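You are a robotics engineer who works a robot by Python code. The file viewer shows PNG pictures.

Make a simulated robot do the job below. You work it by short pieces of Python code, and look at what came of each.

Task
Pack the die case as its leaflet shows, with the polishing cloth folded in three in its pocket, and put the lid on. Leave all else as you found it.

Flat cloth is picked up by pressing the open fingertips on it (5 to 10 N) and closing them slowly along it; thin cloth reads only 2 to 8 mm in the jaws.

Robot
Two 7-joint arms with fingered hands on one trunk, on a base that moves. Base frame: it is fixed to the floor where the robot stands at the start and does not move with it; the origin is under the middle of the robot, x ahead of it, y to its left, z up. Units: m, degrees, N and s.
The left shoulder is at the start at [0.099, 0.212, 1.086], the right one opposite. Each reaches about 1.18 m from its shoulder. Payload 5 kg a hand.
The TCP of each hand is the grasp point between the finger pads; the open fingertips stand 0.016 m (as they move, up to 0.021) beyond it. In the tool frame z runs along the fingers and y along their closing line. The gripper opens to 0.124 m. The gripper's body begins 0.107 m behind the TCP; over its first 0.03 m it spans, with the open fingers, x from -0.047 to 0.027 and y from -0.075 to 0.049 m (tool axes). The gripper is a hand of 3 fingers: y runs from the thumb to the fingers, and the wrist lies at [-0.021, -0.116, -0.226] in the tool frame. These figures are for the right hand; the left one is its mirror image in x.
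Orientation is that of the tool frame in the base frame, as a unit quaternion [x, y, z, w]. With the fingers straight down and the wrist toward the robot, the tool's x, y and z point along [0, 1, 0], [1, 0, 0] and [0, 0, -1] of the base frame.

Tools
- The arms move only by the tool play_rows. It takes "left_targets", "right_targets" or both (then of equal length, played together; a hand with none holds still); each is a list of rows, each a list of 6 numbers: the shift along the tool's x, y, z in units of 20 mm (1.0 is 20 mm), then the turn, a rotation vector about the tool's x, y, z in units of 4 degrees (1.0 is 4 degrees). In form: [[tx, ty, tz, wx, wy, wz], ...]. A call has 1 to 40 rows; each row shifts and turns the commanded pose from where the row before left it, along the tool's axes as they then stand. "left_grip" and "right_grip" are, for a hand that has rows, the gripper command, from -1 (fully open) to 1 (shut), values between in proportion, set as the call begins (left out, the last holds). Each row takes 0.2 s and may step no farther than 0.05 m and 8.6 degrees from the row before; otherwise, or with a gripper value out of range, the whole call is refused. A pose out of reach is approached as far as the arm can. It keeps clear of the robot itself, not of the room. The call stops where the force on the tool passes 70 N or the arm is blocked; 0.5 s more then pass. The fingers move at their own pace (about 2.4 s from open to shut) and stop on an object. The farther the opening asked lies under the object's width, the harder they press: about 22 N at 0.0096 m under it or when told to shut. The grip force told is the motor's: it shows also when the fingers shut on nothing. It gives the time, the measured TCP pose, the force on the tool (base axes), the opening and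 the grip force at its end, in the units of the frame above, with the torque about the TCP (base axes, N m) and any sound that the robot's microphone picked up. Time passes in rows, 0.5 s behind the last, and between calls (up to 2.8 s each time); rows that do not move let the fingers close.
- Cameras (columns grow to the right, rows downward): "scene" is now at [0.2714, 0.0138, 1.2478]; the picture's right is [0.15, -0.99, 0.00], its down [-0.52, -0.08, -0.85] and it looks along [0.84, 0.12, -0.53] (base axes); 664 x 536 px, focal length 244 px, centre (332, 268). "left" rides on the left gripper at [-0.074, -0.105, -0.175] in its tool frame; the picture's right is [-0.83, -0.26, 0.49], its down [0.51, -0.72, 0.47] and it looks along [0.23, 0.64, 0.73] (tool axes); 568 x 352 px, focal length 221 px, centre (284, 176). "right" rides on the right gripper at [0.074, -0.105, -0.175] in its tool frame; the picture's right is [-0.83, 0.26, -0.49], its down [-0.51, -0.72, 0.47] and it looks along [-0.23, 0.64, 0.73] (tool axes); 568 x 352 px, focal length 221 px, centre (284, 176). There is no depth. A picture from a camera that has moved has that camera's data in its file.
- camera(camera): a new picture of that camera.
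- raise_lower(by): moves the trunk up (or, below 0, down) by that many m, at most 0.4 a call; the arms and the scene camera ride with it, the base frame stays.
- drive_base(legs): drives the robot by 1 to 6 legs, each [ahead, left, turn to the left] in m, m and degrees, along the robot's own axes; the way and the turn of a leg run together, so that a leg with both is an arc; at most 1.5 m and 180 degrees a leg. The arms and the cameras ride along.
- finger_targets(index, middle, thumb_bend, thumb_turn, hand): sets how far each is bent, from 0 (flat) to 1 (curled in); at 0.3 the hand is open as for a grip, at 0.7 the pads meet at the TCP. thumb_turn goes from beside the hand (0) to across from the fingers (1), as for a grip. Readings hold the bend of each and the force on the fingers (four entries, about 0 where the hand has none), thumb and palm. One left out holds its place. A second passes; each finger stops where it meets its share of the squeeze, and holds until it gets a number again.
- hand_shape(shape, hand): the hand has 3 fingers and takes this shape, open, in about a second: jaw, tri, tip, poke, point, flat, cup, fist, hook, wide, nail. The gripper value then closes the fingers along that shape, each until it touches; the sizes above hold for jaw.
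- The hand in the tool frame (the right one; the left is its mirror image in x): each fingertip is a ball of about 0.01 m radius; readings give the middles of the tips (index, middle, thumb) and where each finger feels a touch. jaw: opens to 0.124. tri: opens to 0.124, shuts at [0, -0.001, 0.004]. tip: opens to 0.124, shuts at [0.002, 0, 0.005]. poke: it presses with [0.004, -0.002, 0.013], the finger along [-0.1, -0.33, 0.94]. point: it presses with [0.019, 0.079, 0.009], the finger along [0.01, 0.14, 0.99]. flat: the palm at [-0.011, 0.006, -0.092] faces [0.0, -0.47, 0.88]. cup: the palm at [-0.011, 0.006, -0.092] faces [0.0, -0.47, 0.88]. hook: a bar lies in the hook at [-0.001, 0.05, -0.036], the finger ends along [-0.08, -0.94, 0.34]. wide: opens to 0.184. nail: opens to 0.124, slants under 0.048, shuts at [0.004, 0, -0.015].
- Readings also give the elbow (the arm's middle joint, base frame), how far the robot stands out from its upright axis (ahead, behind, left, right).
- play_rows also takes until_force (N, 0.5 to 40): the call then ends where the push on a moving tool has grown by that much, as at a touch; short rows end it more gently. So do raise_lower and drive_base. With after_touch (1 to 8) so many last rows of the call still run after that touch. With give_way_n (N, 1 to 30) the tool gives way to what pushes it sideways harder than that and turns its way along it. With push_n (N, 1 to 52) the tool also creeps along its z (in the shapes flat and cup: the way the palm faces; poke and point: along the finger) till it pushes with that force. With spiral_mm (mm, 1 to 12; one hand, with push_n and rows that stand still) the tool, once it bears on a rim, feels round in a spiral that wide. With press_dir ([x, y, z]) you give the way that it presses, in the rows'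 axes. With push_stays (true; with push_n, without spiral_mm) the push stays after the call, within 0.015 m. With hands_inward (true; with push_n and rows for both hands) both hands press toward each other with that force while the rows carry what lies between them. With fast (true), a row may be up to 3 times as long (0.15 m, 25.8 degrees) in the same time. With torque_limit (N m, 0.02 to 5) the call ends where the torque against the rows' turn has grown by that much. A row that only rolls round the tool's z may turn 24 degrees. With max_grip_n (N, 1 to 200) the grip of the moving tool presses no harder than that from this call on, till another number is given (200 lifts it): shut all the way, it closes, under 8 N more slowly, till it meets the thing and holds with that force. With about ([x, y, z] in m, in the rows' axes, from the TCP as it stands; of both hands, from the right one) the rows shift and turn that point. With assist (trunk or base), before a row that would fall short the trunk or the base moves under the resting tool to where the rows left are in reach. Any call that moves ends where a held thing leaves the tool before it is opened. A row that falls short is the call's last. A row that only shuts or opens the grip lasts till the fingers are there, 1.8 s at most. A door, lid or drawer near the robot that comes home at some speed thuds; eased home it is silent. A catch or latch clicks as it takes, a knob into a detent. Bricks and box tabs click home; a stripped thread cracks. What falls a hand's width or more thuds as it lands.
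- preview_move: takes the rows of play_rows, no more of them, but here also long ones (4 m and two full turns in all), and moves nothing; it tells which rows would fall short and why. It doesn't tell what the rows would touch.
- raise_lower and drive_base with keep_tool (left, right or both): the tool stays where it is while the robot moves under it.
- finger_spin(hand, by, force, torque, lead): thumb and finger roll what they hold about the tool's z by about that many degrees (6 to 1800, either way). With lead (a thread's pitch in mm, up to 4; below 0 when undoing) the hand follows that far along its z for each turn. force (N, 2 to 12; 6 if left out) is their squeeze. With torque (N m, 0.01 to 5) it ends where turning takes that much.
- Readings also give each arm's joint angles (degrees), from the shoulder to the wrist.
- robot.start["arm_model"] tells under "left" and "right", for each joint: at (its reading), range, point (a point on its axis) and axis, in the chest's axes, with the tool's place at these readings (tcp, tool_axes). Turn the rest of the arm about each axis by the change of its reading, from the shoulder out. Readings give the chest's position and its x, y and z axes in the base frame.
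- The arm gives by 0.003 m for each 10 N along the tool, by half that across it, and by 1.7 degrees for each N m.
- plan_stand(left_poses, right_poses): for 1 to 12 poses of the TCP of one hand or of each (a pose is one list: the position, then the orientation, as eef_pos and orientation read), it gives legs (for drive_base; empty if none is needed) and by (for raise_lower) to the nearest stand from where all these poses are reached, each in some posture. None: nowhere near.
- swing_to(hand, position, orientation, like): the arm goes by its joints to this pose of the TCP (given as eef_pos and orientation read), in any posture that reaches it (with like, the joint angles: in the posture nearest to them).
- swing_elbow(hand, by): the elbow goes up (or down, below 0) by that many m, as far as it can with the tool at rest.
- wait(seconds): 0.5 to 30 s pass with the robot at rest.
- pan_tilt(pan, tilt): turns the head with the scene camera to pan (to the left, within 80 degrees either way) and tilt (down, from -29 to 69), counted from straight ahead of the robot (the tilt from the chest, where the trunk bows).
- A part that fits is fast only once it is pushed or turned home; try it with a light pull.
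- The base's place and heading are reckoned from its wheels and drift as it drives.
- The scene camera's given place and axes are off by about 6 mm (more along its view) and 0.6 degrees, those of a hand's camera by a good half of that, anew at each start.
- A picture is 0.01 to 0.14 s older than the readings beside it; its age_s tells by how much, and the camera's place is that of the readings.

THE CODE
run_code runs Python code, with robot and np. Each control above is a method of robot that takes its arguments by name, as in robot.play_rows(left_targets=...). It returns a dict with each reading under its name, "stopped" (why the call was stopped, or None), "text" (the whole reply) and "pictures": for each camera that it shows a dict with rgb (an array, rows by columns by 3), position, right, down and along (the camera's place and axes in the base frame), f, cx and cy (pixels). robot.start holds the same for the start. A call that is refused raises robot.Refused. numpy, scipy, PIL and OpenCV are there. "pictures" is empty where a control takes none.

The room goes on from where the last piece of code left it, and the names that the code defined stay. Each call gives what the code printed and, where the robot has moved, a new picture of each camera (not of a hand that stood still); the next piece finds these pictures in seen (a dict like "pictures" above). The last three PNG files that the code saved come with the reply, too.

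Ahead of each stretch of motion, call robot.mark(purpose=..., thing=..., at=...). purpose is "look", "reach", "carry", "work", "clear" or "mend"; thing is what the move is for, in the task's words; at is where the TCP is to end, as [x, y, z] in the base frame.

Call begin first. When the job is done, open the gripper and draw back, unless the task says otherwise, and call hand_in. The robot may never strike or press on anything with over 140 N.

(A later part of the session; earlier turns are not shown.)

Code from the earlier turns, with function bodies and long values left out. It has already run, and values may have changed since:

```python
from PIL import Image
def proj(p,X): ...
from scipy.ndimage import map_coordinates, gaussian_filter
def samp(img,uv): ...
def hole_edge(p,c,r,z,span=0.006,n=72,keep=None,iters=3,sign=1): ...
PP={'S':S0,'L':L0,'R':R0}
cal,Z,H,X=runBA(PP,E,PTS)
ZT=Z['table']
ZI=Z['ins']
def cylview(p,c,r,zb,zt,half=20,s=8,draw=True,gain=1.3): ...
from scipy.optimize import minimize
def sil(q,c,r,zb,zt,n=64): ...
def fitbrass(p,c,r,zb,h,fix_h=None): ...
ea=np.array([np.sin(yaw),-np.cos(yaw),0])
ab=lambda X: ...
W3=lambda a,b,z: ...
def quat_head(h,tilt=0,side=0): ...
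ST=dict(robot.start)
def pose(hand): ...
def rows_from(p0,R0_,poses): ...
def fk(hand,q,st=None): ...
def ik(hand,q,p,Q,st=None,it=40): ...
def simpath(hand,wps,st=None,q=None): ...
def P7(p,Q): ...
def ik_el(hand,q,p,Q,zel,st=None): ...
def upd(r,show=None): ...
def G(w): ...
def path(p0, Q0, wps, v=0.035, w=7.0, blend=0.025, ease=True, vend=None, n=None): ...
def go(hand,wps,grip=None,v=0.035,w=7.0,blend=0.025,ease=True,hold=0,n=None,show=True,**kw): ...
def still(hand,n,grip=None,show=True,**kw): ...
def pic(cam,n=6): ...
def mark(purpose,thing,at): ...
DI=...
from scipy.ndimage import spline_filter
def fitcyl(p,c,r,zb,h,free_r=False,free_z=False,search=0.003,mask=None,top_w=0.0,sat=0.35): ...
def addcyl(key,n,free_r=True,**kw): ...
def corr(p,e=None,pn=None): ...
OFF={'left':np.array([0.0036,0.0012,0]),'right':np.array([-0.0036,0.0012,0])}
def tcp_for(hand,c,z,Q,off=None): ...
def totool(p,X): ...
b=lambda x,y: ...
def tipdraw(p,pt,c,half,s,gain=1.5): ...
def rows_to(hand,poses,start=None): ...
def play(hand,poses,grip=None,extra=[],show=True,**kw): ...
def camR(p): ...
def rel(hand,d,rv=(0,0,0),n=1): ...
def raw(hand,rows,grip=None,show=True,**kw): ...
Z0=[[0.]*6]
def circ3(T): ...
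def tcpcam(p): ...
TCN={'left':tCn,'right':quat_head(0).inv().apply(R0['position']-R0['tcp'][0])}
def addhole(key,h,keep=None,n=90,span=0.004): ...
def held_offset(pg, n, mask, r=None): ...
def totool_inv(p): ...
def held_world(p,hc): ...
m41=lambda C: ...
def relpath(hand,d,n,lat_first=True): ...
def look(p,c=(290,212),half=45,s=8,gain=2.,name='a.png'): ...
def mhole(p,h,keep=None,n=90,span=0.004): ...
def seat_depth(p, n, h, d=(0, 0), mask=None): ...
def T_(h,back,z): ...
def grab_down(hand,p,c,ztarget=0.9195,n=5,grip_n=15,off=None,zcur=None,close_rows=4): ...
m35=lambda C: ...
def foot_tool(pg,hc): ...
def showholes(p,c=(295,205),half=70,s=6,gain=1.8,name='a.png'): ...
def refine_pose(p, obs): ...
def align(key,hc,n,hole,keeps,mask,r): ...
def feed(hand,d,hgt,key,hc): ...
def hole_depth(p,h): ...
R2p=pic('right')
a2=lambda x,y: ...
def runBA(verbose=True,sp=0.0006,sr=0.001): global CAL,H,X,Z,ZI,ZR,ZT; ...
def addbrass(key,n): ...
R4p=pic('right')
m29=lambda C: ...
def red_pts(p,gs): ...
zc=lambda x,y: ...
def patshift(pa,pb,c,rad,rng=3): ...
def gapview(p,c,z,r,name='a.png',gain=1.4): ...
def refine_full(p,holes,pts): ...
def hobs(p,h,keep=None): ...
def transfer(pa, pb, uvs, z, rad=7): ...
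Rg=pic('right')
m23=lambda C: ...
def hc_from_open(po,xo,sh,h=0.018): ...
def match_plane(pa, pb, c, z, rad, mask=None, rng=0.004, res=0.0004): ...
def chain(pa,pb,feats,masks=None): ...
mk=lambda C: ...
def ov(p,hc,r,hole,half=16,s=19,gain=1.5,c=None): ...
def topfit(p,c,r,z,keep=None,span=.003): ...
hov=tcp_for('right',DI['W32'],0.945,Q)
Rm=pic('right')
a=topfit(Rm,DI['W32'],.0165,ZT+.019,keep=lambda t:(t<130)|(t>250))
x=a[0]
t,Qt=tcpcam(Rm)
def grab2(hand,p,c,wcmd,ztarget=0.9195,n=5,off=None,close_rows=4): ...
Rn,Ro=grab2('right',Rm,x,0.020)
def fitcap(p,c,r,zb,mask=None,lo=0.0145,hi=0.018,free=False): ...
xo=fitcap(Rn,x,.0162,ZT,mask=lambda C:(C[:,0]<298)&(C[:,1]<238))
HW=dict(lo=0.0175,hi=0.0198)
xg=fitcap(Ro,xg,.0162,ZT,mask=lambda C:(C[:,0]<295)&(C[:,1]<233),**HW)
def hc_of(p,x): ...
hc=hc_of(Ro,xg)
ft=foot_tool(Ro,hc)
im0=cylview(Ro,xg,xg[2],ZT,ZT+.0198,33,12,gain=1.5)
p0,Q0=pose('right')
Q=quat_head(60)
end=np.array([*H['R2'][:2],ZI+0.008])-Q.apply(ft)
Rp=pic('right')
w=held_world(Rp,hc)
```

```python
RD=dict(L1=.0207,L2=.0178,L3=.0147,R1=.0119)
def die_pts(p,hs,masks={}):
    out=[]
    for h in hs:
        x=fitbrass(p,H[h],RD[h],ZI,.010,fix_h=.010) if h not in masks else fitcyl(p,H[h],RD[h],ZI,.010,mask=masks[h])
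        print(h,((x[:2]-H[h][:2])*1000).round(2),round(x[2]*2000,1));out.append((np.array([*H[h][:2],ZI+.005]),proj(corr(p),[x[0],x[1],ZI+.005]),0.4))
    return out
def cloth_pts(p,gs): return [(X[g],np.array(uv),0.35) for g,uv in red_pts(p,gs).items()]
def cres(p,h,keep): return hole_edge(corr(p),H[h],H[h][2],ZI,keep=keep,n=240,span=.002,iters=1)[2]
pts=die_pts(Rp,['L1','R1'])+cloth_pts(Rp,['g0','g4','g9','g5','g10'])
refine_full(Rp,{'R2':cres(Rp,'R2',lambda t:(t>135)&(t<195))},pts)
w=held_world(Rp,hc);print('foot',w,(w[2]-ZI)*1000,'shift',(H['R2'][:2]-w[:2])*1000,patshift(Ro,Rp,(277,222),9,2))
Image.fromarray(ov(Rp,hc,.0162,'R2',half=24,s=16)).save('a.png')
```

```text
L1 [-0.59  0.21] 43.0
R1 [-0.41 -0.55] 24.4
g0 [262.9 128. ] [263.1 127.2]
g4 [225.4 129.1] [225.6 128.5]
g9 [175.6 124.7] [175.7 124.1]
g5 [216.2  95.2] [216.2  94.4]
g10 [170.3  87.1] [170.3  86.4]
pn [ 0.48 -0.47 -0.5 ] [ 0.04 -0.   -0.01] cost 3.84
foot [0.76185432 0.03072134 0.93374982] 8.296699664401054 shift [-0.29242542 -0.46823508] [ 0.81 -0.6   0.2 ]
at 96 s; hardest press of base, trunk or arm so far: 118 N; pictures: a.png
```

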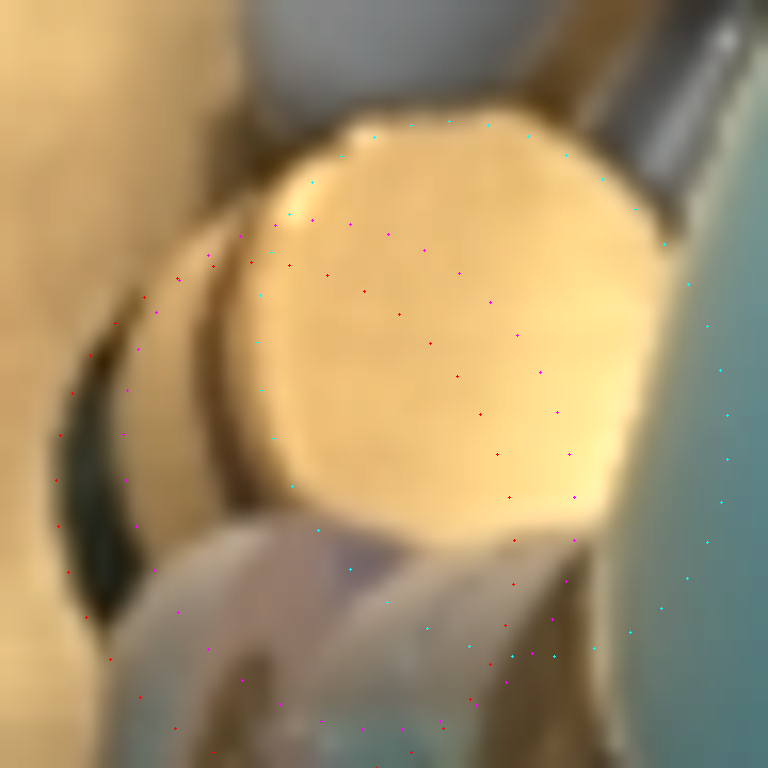

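```python
Rq=feed('right',[0.0002,-0.0005],0.0078,'Rp',hc)
refine_full(Rq,{},die_pts(Rq,['L1','R1'])+cloth_pts(Rq,['g0','g4','g9','g5','g10']))
w=held_world(Rq,hc);print('foot',w,'depth',(ZI-w[2])*1000,'shift',(H['R2'][:2]-w[:2])*1000,patshift(Rp,Rq,(277,222),9,2))
Image.fromarray(np.hstack([ov(p,hc,.0162,'R2',half=24,s=14) for p in(Rp,Rq)])).save('a.png')
```

```text
STOPPED: stopped in row 8 (right hand): the force on the tool changed by as much as was asked; the commanded pose now lies on the row's line, as far along as the tool got
right t 98.1 pos [0.7575 0.0307 0.9406] ab [0.1027 0.0738] head 60.1 z [ 0.004 -0.001 -1.   ] F [0.4, 0.0, 1.1] M [0.02, 0.07, -0.01] w 0.0238 gf 7.9
   q [116.8, 35.3, -92.3, 98.6, 84.7, -49.6, 4.3] elbow [0.4881, -0.4589, 1.1957] ff [3.3, 5.5, 0.1, 0.0, 8.0, 0.1] tips [[0.009, 0.0207, 0.0048], [-0.0161, 0.0217, 0.0055], [-0.0002, -0.0235, 0.0035]]
    ['right_touch: [[0.004, 0.0148, 0.005], [-0.012, 0.0154, 0.005], [-0.0022, -0.0161, 0.0043]]', "right joints allow a turn about the tool's z of: [170.0, -170.0]", 'hardest press of base, trunk or arm so far: 118 N', 'stops so far: 1', "stopped in row 8 (right hand): the force on the tool changed by as much as was asked; the commanded pose now lies on the row's line, as far along as the tool got"]
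foot [0.7608 0.0311 0.9219] depth 3.5 tcp over insert 0.015
L1 [-1.71  1.23] 43.0
R1 [-1.48  0.32] 24.5
g0 [266.  122.9] [266.9 123.1]
g4 [227.8 123.4] [228.9 123.8]
g9 [176.6 118.1] [178.1 118.6]
g5 [218.1  88.9] [219.1  89.3]
g10 [171.1  80. ] [172.3  80.5]
pn [1.32 0.42 0.33] [-0.    0.02 -0.01] cost 3.31
foot [0.76214892 0.03056811 0.92219169] depth 3.2614272545568035 shift [-0.58702625 -0.3150057 ] [0.91 0.2  0.3 ]
at 98 s; hardest press of base, trunk or arm so far: 118 N; pictures: scene, right, a.png
```

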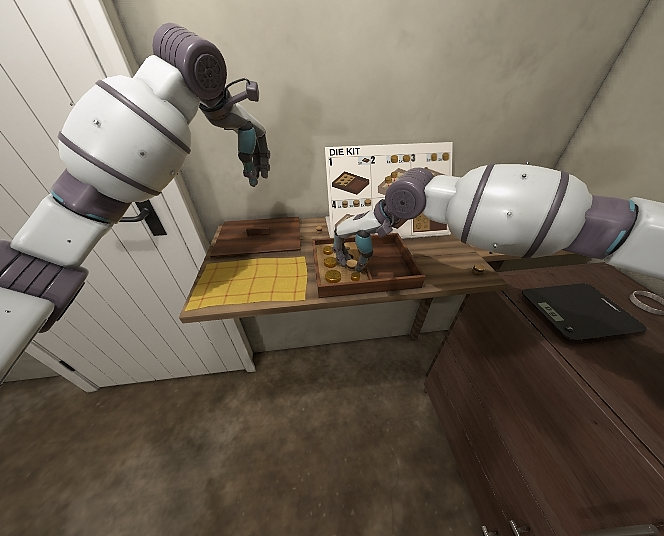

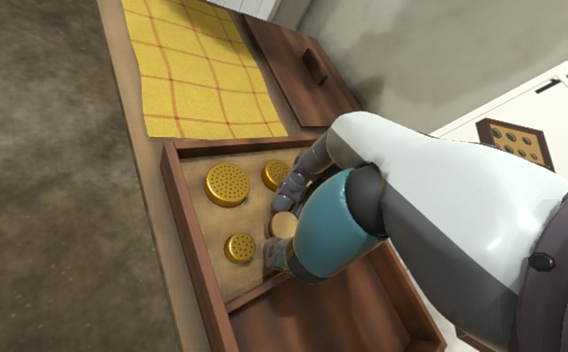

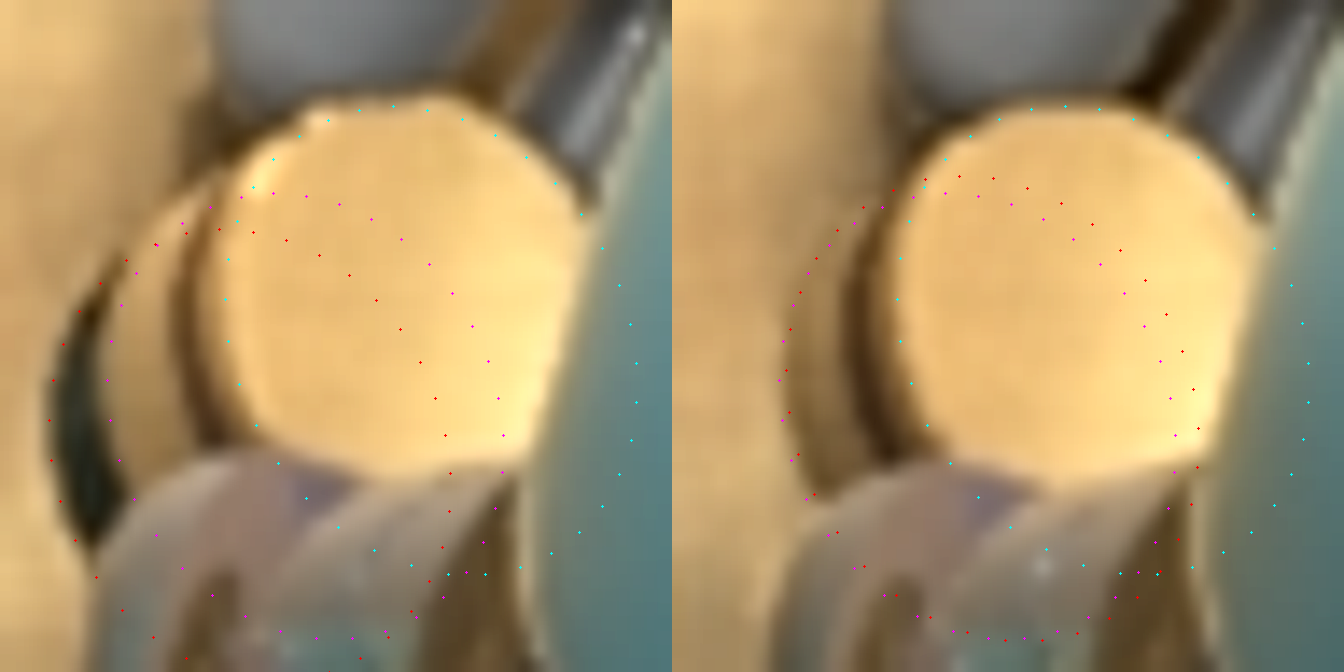

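```python
mark('clear','largest wooden piece',ST['right_eef_pos'])
r=raw('right',Z0*2,grip=G(0.036))
Rr=pic('right');Rr['pn']=Rq['pn']
def capheight(p,h,r,mask=None):
    best=[]
    q=corr(p);Gm=gaussian_filter(p['rgb'][...,0].astype(float),0.4)
    for z in np.arange(.006,.022,.0005):
        C,N=sil(q,H[h],r,ZI+z-.0023,ZI+z,96)
        if mask is not None:m=mask(C);C=C[m];N=N[m]
        best.append((np.mean(np.sqrt(np.clip(samp(Gm,C-.5*N)-samp(Gm,C+.5*N),0,None)+1)),z))
    return np.round(max(best),4)
mw=lambda C:(C[:,0]<294)&(C[:,1]<234)
print(capheight(Rq,'R2',.0162,mw),capheight(Rr,'R2',.0162,mw))
Image.fromarray(np.hstack([look(p,c=(280,228),half=25,s=12,gain=1.2,name=None) for p in(Rq,Rr)])).save('a.png')
```

```text
right t 99.5 pos [0.7575 0.0306 0.9406] ab [0.1028 0.0738] head 60.1 z [ 0.004  0.001 -1.   ] F [-0.2, 0.1, 0.5] M [-0.01, 0.01, 0.0] w 0.0379 gf 0.1
   q [116.8, 35.3, -92.3, 98.6, 84.7, -49.6, 4.4] elbow [0.4881, -0.4589, 1.1957] ff [0.0, 0.0, 0.0, 0.0, 0.5, 0.0] tips [[0.009, 0.0275, 0.0053], [-0.0159, 0.0278, 0.0043], [0.0002, -0.0303, 0.004]]
    ['left_mean force: [-0.02, 0.11, -0.03]', 'right_mean force: [-0.04, 0.05, 0.88]', 'right_touch: [-, -, [0.004, -0.0355, 0.0157]]', "right joints allow a turn about the tool's z of: [170.0, -170.0]", 'hardest press of base, trunk or arm so far: 118 N', 'stops so far: 1']
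[6.5942 0.0165] [6.9445 0.0125]
at 99 s; hardest press of base, trunk or arm so far: 118 N; pictures: scene, right, a.png
```

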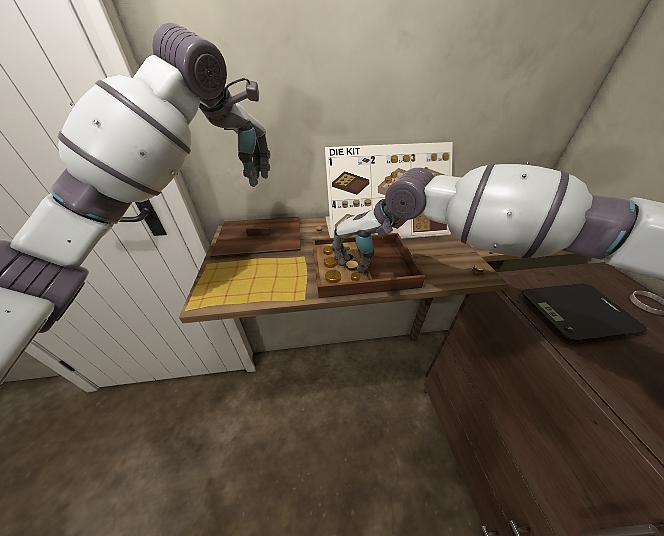

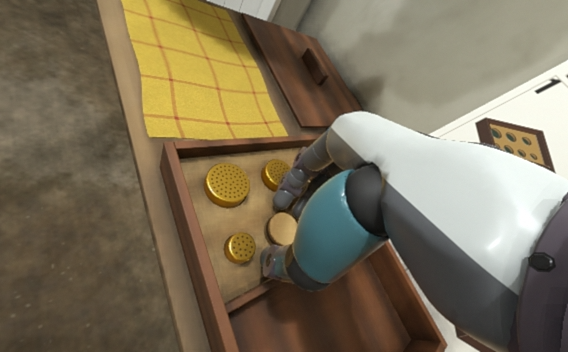

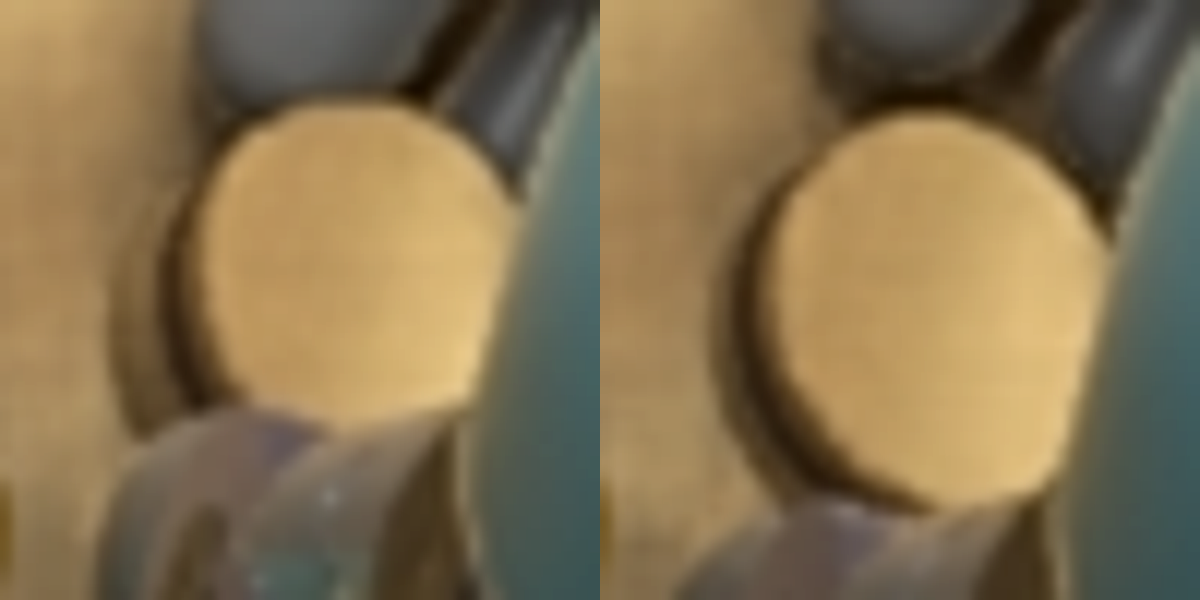

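```python
p0,Q0=pose('right');Q=quat_head(35)
hov=tcp_for('right',DI['W26'],0.945,Q)
simpath('right',[(p0+[0,0,.05],Q0),(hov+[0,0,.04],Q),(hov-[0,0,.025],Q)])
mark('reach','middle wooden piece',[hov[0],hov[1],0.9195])
r=go('right',[(p0+[0,0,0.04],Q0),(W3(0.17,0.07,0.992),quat_head(55)),(W3(0.41,0.04,0.985),quat_head(37)),(hov+[0,0,0.02],Q),(hov,Q)],v=0.042)
Rs=pic('right');PP['Rs']=Rs
x=fitcap(Rs,DI['W26'],.0132,ZT,mask=lambda C:C[:,1]<240,**HW);print(x)
t,Qt=tcpcam(Rs);print(t,Qt.inv().apply([x[0],x[1],t[2]]-t))
Image.fromarray(cylview(Rs,x,.0132,ZT,ZT+.0198,40,8,gain=1.3)).save('a.png')
```

```text
right [0.758 0.031 0.991] [120.  36. -91.  99.  88. -53.   4.] 0.0 elbow [ 0.487 -0.459  1.217] ab [ 0.5035 -0.3167]
right [ 0.813 -0.327  0.985] [119.  62. -90.  94.  92. -53.  -4.] 0.0 elbow [ 0.336 -0.615  1.211] ab [ 0.6129 -0.5035]
right [ 0.813 -0.327  0.92 ] [115.  61. -92.  93.  90. -47.  -4.] 0.0 elbow [ 0.338 -0.613  1.19 ] ab [ 0.6118 -0.5014]
right t 102.6 pos [ 0.8122 -0.3271  0.9462] ab [0.4622 0.0315] head 35.1 z [-0.003 -0.001 -1.   ] F [-0.2, 0.5, -0.4] M [0.01, 0.02, 0.0] w 0.037 gf 0.1
   q [115.5, 61.4, -90.1, 93.3, 90.7, -50.0, -4.1] elbow [0.3389, -0.6097, 1.197] ff [0.1, 0.0, 0.1, 0.1, 0.0, 0.1] tips [[0.009, 0.0275, 0.0053], [-0.0159, 0.0278, 0.0043], [-0.0004, -0.0288, 0.0048]]
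    ["right joints allow a turn about the tool's z of: [170.0, -160.0]", 'hardest press of base, trunk or arm so far: 118 N', 'stops so far: 1']
[ 0.81585817 -0.32803399  0.0132    ]
[ 0.81291839 -0.32566959  0.9458784 ] [-0.00362432  0.00104732 -0.00001237]
at 103 s; hardest press of base, trunk or arm so far: 118 N; pictures: scene, right, a.png
```

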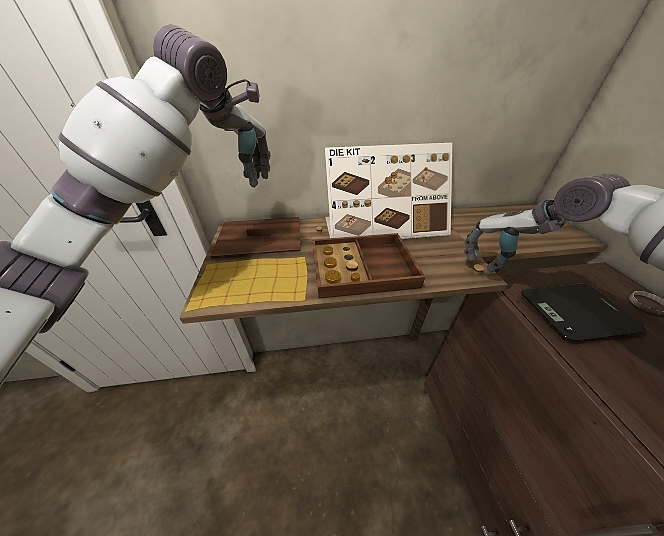

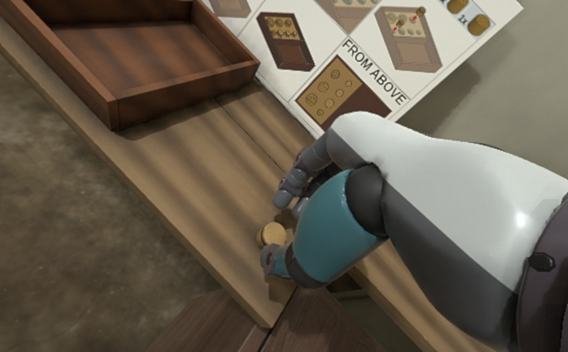

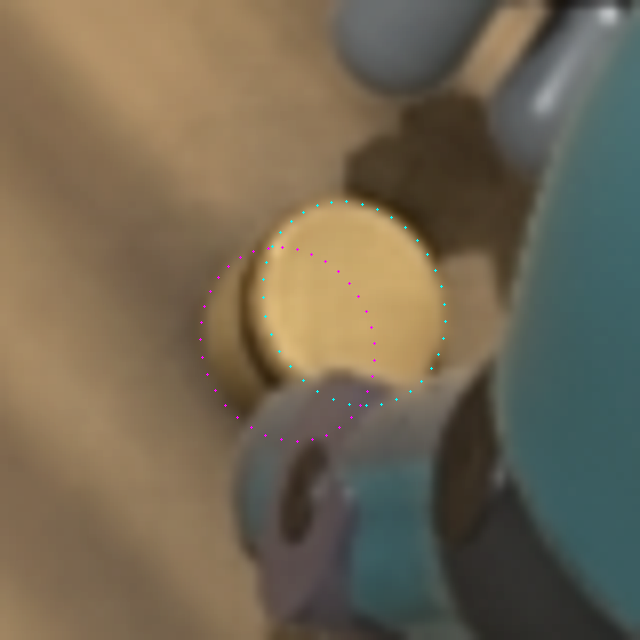

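```python
Rt_,Ru=grab2('right',Rs,x,0.013,off=np.array([-0.0036,0.0015,0]))
print(circ3(ST['right_touch']))
xg=fitcap(Ru,x,.0132,ZT,mask=lambda C:(C[:,0]<293)&(C[:,1]<230),**HW)
hc=hc_of(Ru,xg);ft=foot_tool(Ru,hc);print(xg,ft)
Image.fromarray(cylview(Ru,xg,xg[2],ZT,ZT+.0198,25,14,gain=1.5)).save('a.png')
```

```text
move [-0.0004 -0.0003 -0.0265]
right t 105.5 pos [ 0.8099 -0.3275  0.9195] ab [0.4619 0.0292] head 35.1 z [-0.003 -0.001 -1.   ] F [-0.9, 0.3, 0.6] M [0.0, 0.0, -0.01] w 0.0217 gf 15.0
   q [113.2, 61.2, -90.3, 93.0, 89.5, -48.0, -4.3] elbow [0.3366, -0.6111, 1.1867] ff [7.1, 6.4, 0.0, 0.0, 10.4, 0.1] tips [[0.0089, 0.0158, 0.0037], [-0.0153, 0.0211, 0.0045], [0.0008, -0.017, 0.0031]]
    ['left_mean force: [0.04, -0.14, -0.1]', 'right_mean force: [0.02, -0.01, -0.17]', 'right_touch: [[0.0026, 0.0119, 0.0029], [-0.0122, 0.0146, 0.0042], [-0.0014, -0.0102, 0.0022]]', "right joints allow a turn about the tool's z of: [170.0, -160.0]", 'hardest press of base, trunk or arm so far: 118 N', 'stops so far: 1']
(array([-0.00681725,  0.00219249]), np.float64(0.013524805135079289))
[ 0.81590931 -0.33035219  0.0132    ] [-0.00566349  0.00188402  0.01742588]
at 106 s; hardest press of base, trunk or arm so far: 118 N; pictures: scene, right, a.png
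```

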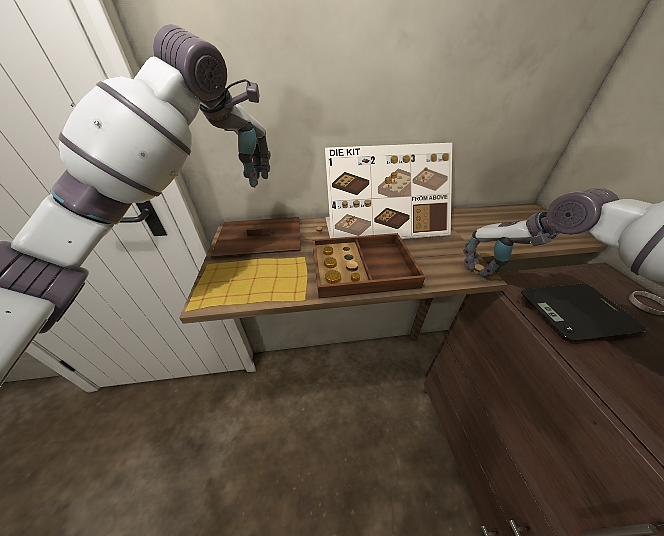

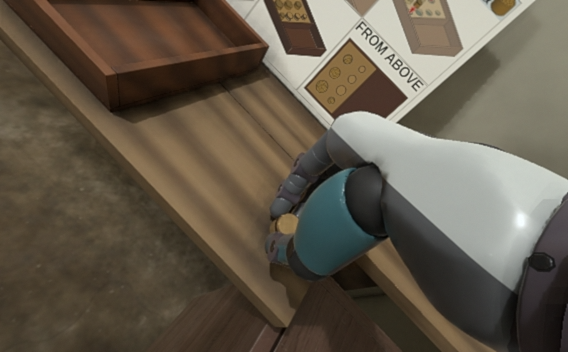

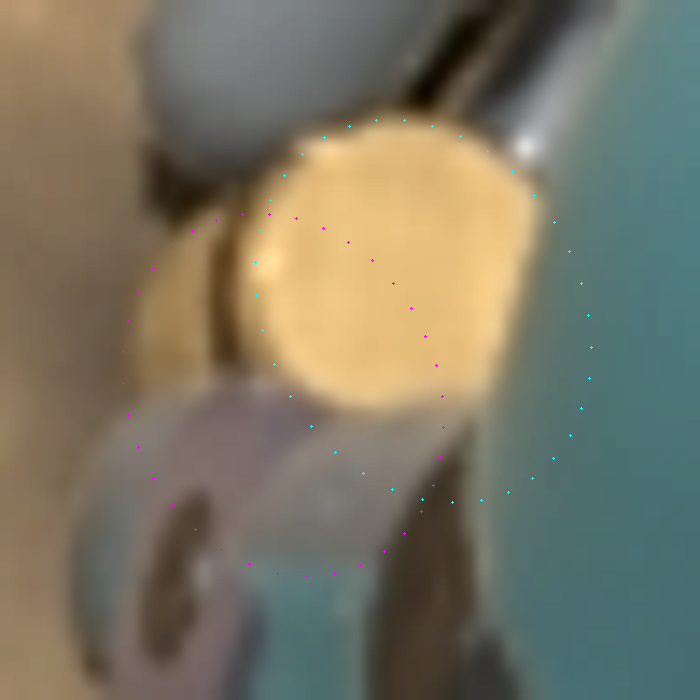

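```python
t,Qt=tcpcam(Ru);hc=hc+camR(corr(Ru)).inv().apply(Qt.apply([-0.0006,0.0002,0]));ft=foot_tool(Ru,hc)
p0,Q0=pose('right');Q=quat_head(60)
end=np.array([*H['R3'][:2],ZI+0.008])-Q.apply(ft)
mark('carry','middle wooden piece',end-[0,0,0.011])
r=go('right',[(p0+[0,0,0.04],Q0),(W3(0.39,0.055,0.99),quat_head(40)),(W3(0.14,0.118,0.988),quat_head(58)),(end+[0,0,0.028],Q),(end,Q)],v=0.04,blend=0.022)
Rv=pic('right');PP['Rv']=Rv
w=held_world(Rv,hc);print('foot',w,'shift',(H['R3'][:2]-w[:2])*1000)
pts=die_pts(Rv,['L1','L2','R1'])+cloth_pts(Rv,['g0','g4','g9','g5','g10'])
refine_full(Rv,{'R3':cres(Rv,'R3',lambda t:(t>135)&(t<190))},pts)
w=held_world(Rv,hc);print('foot',w,(w[2]-ZI)*1000,'shift',(H['R3'][:2]-w[:2])*1000,patshift(Ru,Rv,(280,221),7,2))
Image.fromarray(np.hstack([ov(Rv,hc,.0132,'R3',half=24,s=16),showholes(Rv,c=(250,230),half=96,s=4,gain=1.3,name=None)])).save('a.png')
```

```text
right t 108.9 pos [0.8032 0.0442 0.9486] ab [0.1018 0.1214] head 60.0 z [-0.001 -0.002 -1.   ] F [-0.1, -0.1, 0.2] M [0.0, -0.03, 0.02] w 0.0218 gf 15.6
   q [116.7, 30.7, -90.8, 89.5, 88.7, -51.0, -1.5] elbow [0.5076, -0.424, 1.1917] ff [8.3, 7.9, 0.0, 0.1, 11.0, 0.0] tips [[0.0083, 0.0171, 0.0037], [-0.0155, 0.0203, 0.0039], [0.0006, -0.0181, 0.0031]]
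    ['right_touch: [[0.0032, 0.0121, 0.004], [-0.0127, 0.0145, 0.0041], [-0.0017, -0.0099, 0.0023]]', "right joints allow a turn about the tool's z of: [180.0, -150.0]", 'hardest press of base, trunk or arm so far: 118 N', 'stops so far: 1']
foot [0.81203611 0.04574743 0.93193143] shift [-3.16999617 -2.57041166]
L1 [-0.38  1.69] 41.7
L2 [-0.07  2.72] 37.2
R1 [0.79 0.42] 22.8
g0 [233.5 126.9] [233.7 128.2]
g4 [186.8 128.3] [187.2 130. ]
g9 [123.7 123.5] [124.2 125.5]
g5 [179.4  90.3] [179.6  91.9]
g10 [122.2  80.9] [122.6  82.8]
pn [0.35 1.51 0.16] [-0.04  0.02 -0.05] cost 11.79
foot [0.81262169 0.04423016 0.93128495] 5.8318280220708285 shift [-3.75557649 -1.05314627] [ 0.97 -0.1  -0.1 ]
at 109 s; hardest press of base, trunk or arm so far: 118 N; pictures: scene, right, a.png
```

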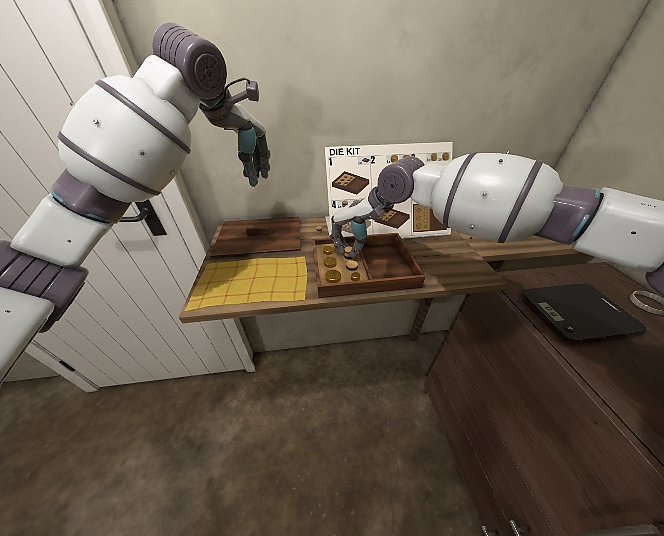

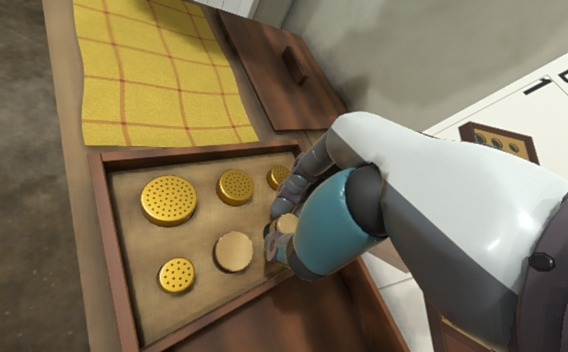

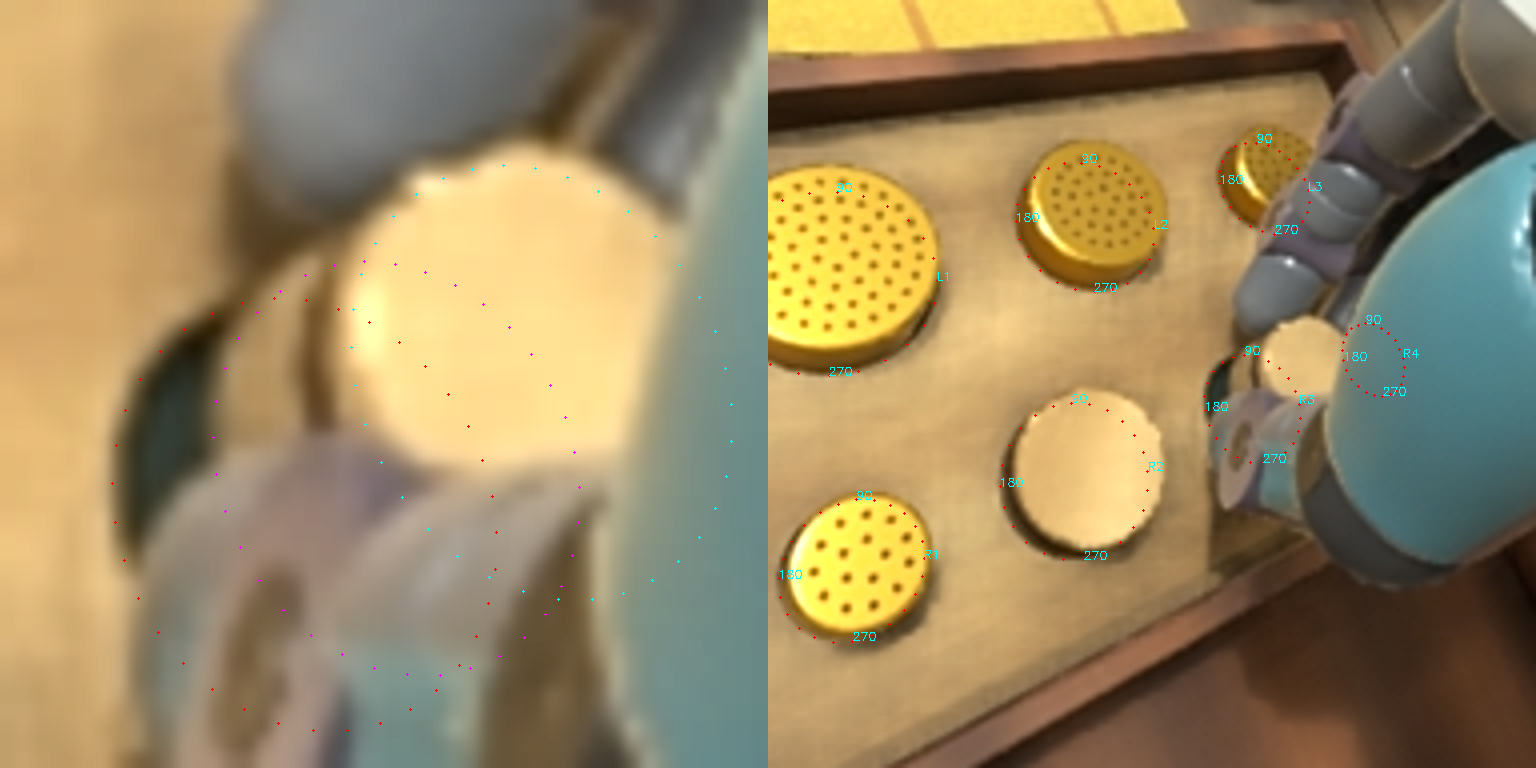

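```python
r=raw('right',rel('right',[-0.0036,-0.0010,-0.003],n=2),show=False)
Rw=pic('right');PP['Rw']=Rw
F2=[(H['L1'][:2],ZI+.010,0.016,None),(H['L2'][:2],ZI+.010,0.014,None),(H['R1'][:2],ZI+.010,0.010,None),(X['g9'][:2],Z['cloth'],0.015,None),(X['g4'][:2],Z['cloth'],0.015,None),(X['g0'][:2],Z['cloth'],0.015,None)]
refine_full(Rw,{},chain(Rv,Rw,F2))
w=held_world(Rw,hc);print('foot',w,(w[2]-ZI)*1000,'shift',(H['R3'][:2]-w[:2])*1000,patshift(Ru,Rw,(280,221),7,2))
Image.fromarray(ov(Rw,hc,.0132,'R3',half=20,s=18)).save('a.png')
```

```text
match [0.712 0.077] [-0.36  0.54] 0.99
match [0.77  0.093] [-0.39  0.48] 0.96
match [0.717 0.018] [-0.36  0.58] 0.99
match [0.668 0.173] [-0.44  0.41] 1.0
match [0.728 0.182] [-0.47  0.33] 0.98
match [0.786 0.199] [-0.6   0.22] 0.99
pn [ 0.42  0.46 -0.23] [-0.    0.03  0.01] cost 0.85
foot [0.80907217 0.0435796  0.92834677] 2.893651138873632 shift [-0.2060651  -0.40258575] [ 0.97 -0.1   0.  ]
at 110 s; hardest press of base, trunk or arm so far: 118 N; pictures: scene, right, a.png
```

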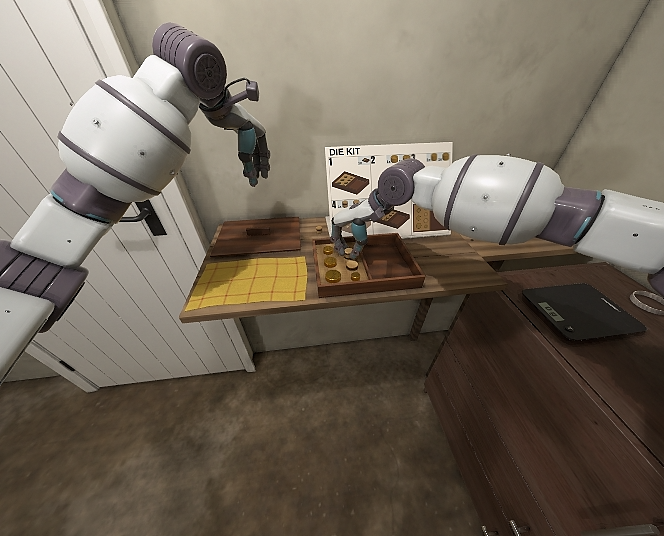

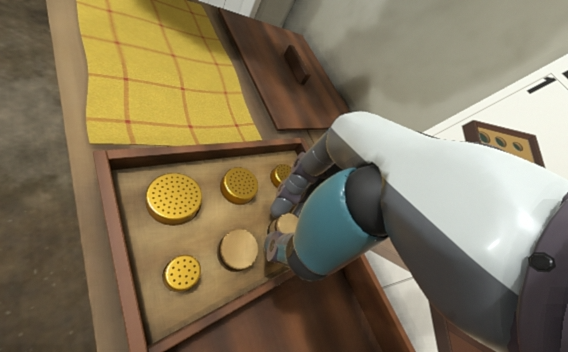

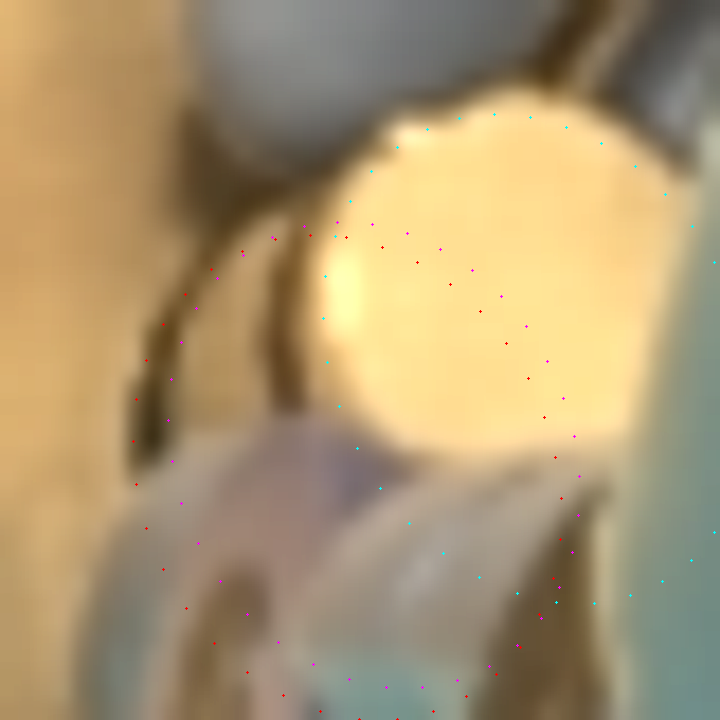

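```python
r=raw('right',rel('right',[-0.0002,-0.0003,-0.001])+rel('right',[0,0,-0.007],n=6),until_force=2.5)
Rx=pic('right');refine_full(Rx,{},chain(Rv,Rx,F2))
w=held_world(Rx,hc);print('foot',w,'depth',(ZI-w[2])*1000,'shift',(H['R3'][:2]-w[:2])*1000,patshift(Ru,Rx,(280,221),7,2))
Image.fromarray(np.hstack([ov(p,hc,.0132,'R3',half=20,s=16) for p in(Rw,Rx)])).save('a.png')
```

```text
right t 111.3 pos [0.8008 0.0428 0.9402] ab [0.1025 0.1187] head 60.0 z [ 0.001 -0.002 -1.   ] F [0.2, 0.1, 2.5] M [-0.03, 0.07, 0.0] w 0.0219 gf 15.1
   q [116.0, 31.1, -91.0, 90.2, 87.8, -50.4, -1.0] elbow [0.5052, -0.4289, 1.1888] ff [7.7, 8.2, 0.0, 0.1, 13.2, 0.1] tips [[0.0083, 0.0171, 0.0037], [-0.0155, 0.0203, 0.0039], [0.0006, -0.0181, 0.0031]]
    ['right_touch: [[0.0025, 0.0126, 0.0038], [-0.0123, 0.015, 0.0038], [0.0002, -0.0127, 0.005]]', "right joints allow a turn about the tool's z of: [180.0, -160.0]", 'hardest press of base, trunk or arm so far: 118 N', 'stops so far: 1']
match [0.712 0.077] [-0.72  1.38] 0.99
match [0.77  0.093] [-0.63  1.44] 0.98
match [0.717 0.018] [-0.65  1.26] 0.99
match [0.668 0.173] [-1.01  1.36] 1.0
match [0.728 0.182] [-0.95  1.37] 1.0
match [0.786 0.199] [-0.96  1.35] 0.98
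pn [ 0.59  1.25 -0.01] [-0.02  0.06  0.03] cost 2.42
foot [0.80849236 0.04292772 0.92227727] depth 3.175848495559852 shift [0.3737501  0.24929321] [ 0.94  0.1  -0.1 ]
at 111 s; hardest press of base, trunk or arm so far: 118 N; pictures: scene, right, a.png
```

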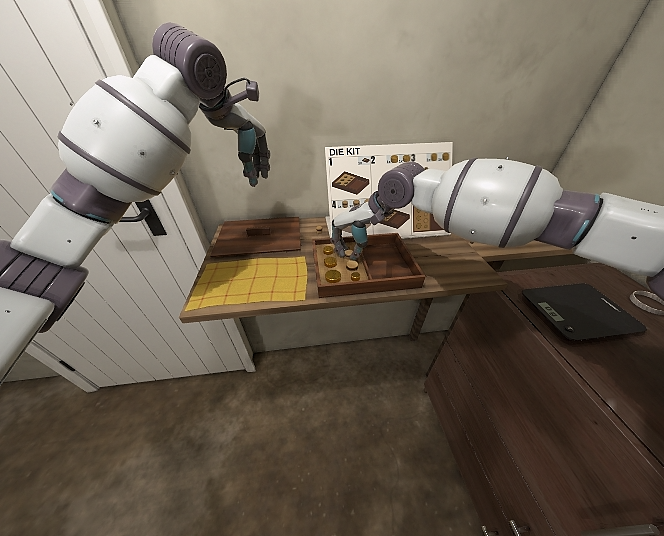

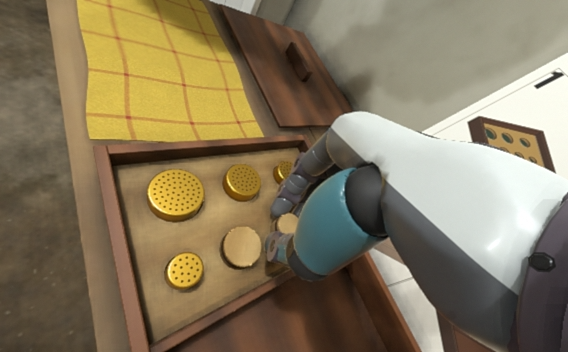

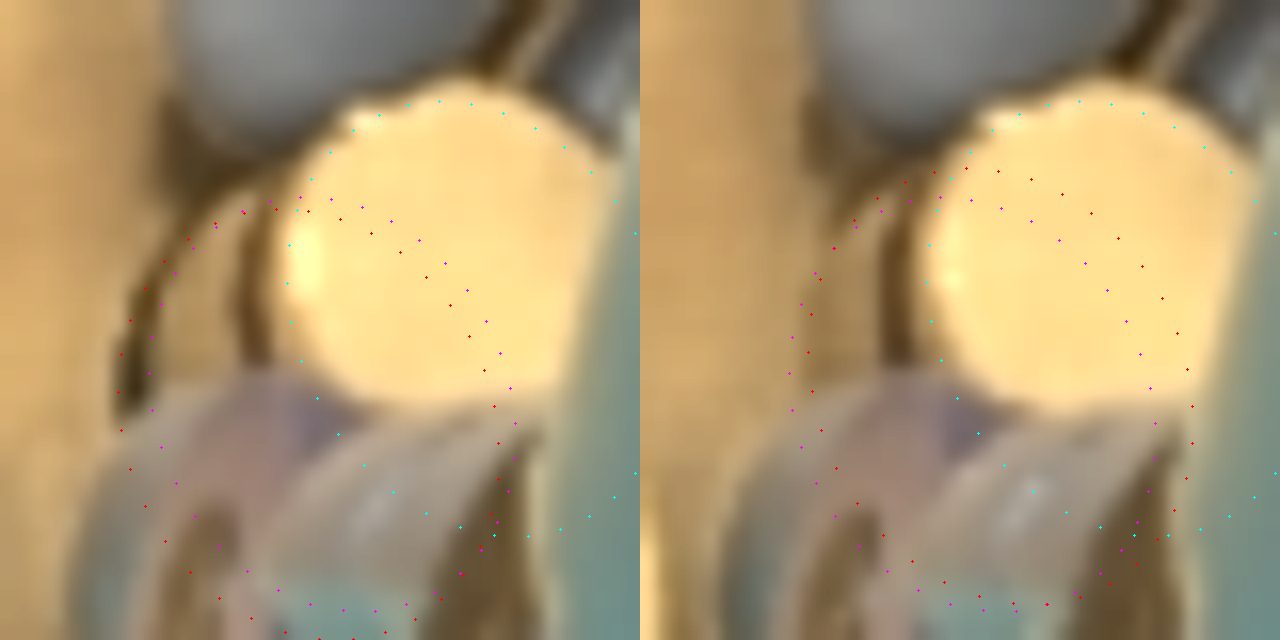

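```python
mark('clear','middle wooden piece',W3(0.27,0.03,1.0))
r=raw('right',Z0*2,grip=G(0.033))
Ry=pic('right');Ry['pn']=Rx['pn']
mw=lambda C:(C[:,0]<293)&(C[:,1]<230)
print(capheight(Rx,'R3',.0132,mw),capheight(Ry,'R3',.0132,mw),capheight(Rx,'R2',.0162))
Image.fromarray(np.hstack([look(p,c=(280,228),half=25,s=12,gain=1.2,name=None) for p in(Rx,Ry)])).save('a.png')
```

```text
right t 113.0 pos [0.8005 0.043  0.9403] ab [0.1022 0.1185] head 60.0 z [ 0.  0. -1.] F [0.1, 0.1, 3.4] M [0.01, 0.02, 0.0] w 0.0352 gf 5.9
   q [116.0, 31.1, -91.0, 90.2, 87.8, -50.4, -1.0] elbow [0.5052, -0.4289, 1.1888] ff [1.8, 0.0, 0.0, 0.1, 1.2, 0.0] tips [[0.0083, 0.0238, 0.0037], [-0.0154, 0.0289, 0.0039], [0.0004, -0.0259, 0.003]]
    ['left_mean force: [0.01, -0.18, 0.22]', 'right_mean force: [0.28, 0.12, 2.11]', 'right_touch: [[0.0137, 0.0253, 0.0157], -, [0.0032, -0.0307, 0.0156]]', "right joints allow a turn about the tool's z of: [180.0, -160.0]", 'hardest press of base, trunk or arm so far: 118 N', 'stops so far: 1']
[6.7252 0.0165] [7.4832 0.0115] [6.3199 0.0115]
at 113 s; hardest press of base, trunk or arm so far: 118 N; pictures: scene, right, a.png
```

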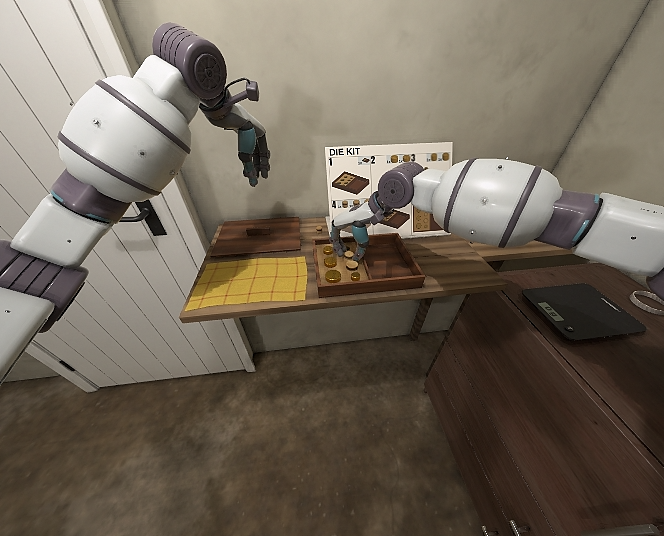

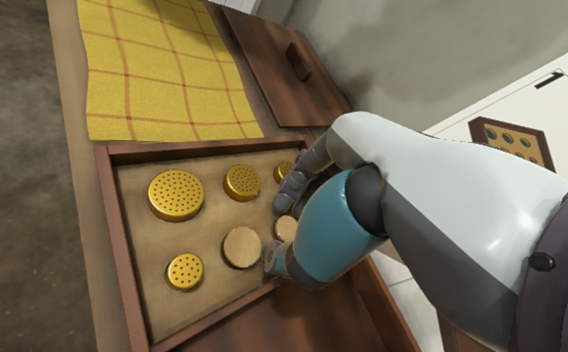

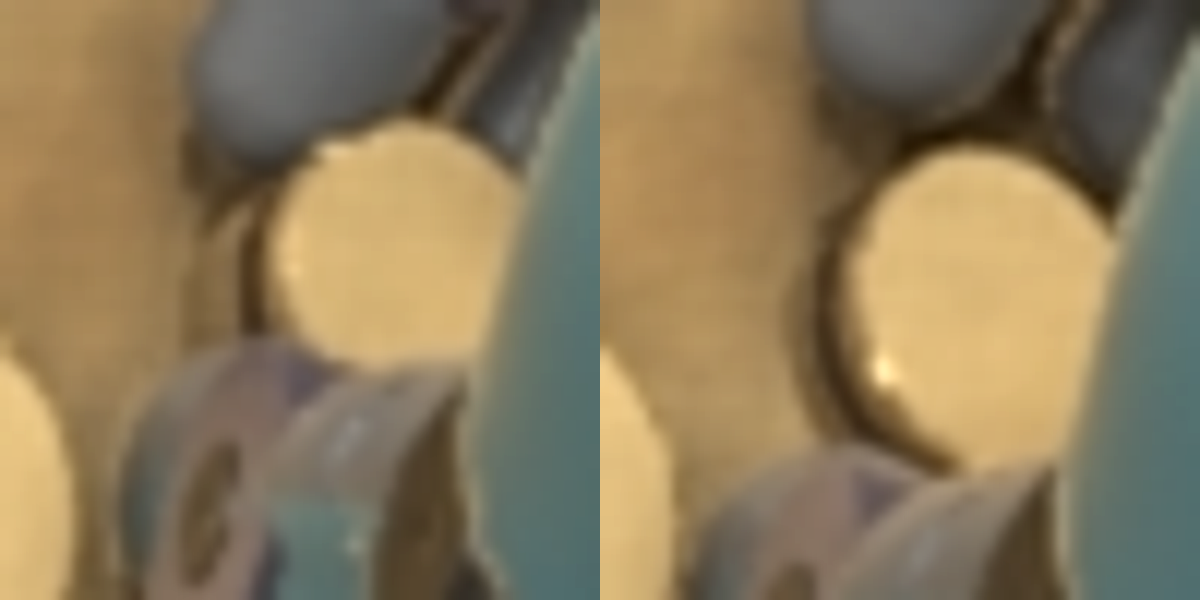

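```python
p0,Q0=pose('right')
r=go('right',[(p0+[0,0,0.04],Q0),(W3(0.16,0.09,1.0),quat_head(70)),(W3(0.27,0.03,1.0),quat_head(90))],v=0.042)
Rz=pic('right')
QW=quat_head(12,0,-4)
OFF['left']=np.array([0.004,0.002,0])
hovW=tcp_for('left',DI['W20'],0.948,QW)
pre=hovW-ea*0.04+[0,0,0.045]
ql,e,el=ik_el('left',ST['left_joint angles'],pre,QW,1.19);print(ql.round(0),el)
q0=np.array(ST['left_joint angles'])
for s in np.linspace(0,1,6):
    t,Rt,pts,_=fk('left',q0+(ql-q0)*s);print(t.round(3),ab(t),Rt.apply([0,0,1]).round(2),pts[3].round(3),ab(t+Rt.apply(TCN['left'])),(t+Rt.apply(TCN['left']))[2].round(3))
simpath('left',[(pre,QW),(hovW-[0,0,.028],QW),(W3(.104,.17,.94),quat_head(-70,0,-4)),(W3(-.05,.14,.92),quat_head(-75))])
```

```text
STOPPED: stopped in row 3 (right hand): the held thing left the tool; the commanded pose is now the measured one
right t 113.9 pos [0.8024 0.0433 0.9531] ab [0.1025 0.1204] head 60.0 z [ 0.002 -0.001 -1.   ] F [-0.5, -0.1, 0.3] M [0.01, 0.06, -0.01] w 0.0318 gf 0.0
   q [117.0, 31.2, -90.6, 90.4, 88.5, -51.2, -0.9] elbow [0.5049, -0.4286, 1.1924] ff [0.1, 0.0, 0.0, 0.1, 0.0, 0.0] tips [[0.0081, 0.0259, 0.0052], [-0.0147, 0.0271, 0.0048], [0.0001, -0.0277, 0.0034]]
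    ["right joints allow a turn about the tool's z of: [180.0, -160.0]", 'hardest press of base, trunk or arm so far: 118 N', 'stops so far: 1', 'stopped in row 3 (right hand): the held thing left the tool; the commanded pose is now the measured one']
[116.  37. -83.  79.  58. -69.  59.] [0.48231153 0.47166449 1.19      ]
[0.841 0.292 1.141] [-0.127   0.2233] [-0.01 -0.   -1.  ] [0.433 0.518 1.104] [-0.0846  0.1036] 1.315
[0.869 0.254 1.113] [-0.0835  0.2404] [-0.01 -0.02 -1.  ] [0.446 0.508 1.12 ] [-0.0414  0.124 ] 1.29
[0.894 0.225 1.083] [-0.0483  0.2564] [-0.02 -0.04 -1.  ] [0.457 0.498 1.136] [-0.0049  0.1431] 1.262
[0.916 0.204 1.052] [-0.0226  0.2727] [-0.01 -0.06 -1.  ] [0.467 0.489 1.154] [0.0235 0.162 ] 1.232
[0.937 0.194 1.021] [-0.0073  0.2905] [-0.   -0.06 -1.  ] [0.475 0.48  1.172] [0.0428 0.1815] 1.201
[0.958 0.195 0.993] [-0.0028  0.3108] [ 0.01 -0.07 -1.  ] [0.482 0.472 1.19 ] [0.0521 0.2025] 1.172
left [0.958 0.195 0.993] [ 94.  28. -45.  79.  36. -85.  44.] 0.0 elbow [0.483 0.415 1.05 ] ab [-0.3411 -0.0887]
left [0.969 0.157 0.92 ] [ 91.  25. -48.  75.  32. -80.  46.] 0.0 elbow [0.483 0.388 1.02 ] ab [-0.3147 -0.0961]
left [0.851 0.055 0.94 ] [ 92.  25. -47.  76.  80. -81. -31.] 0.0 elbow [0.484 0.393 1.027] ab [-0.3193 -0.0937]
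left [0.781 0.195 0.92 ] [ 83.  41. -41.  90.  86. -82. -40.] 0.0 elbow [0.398 0.509 1.01 ] ab [-0.4537 -0.146 ]
at 114 s; hardest press of base, trunk or arm so far: 118 N; pictures: scene, right
```

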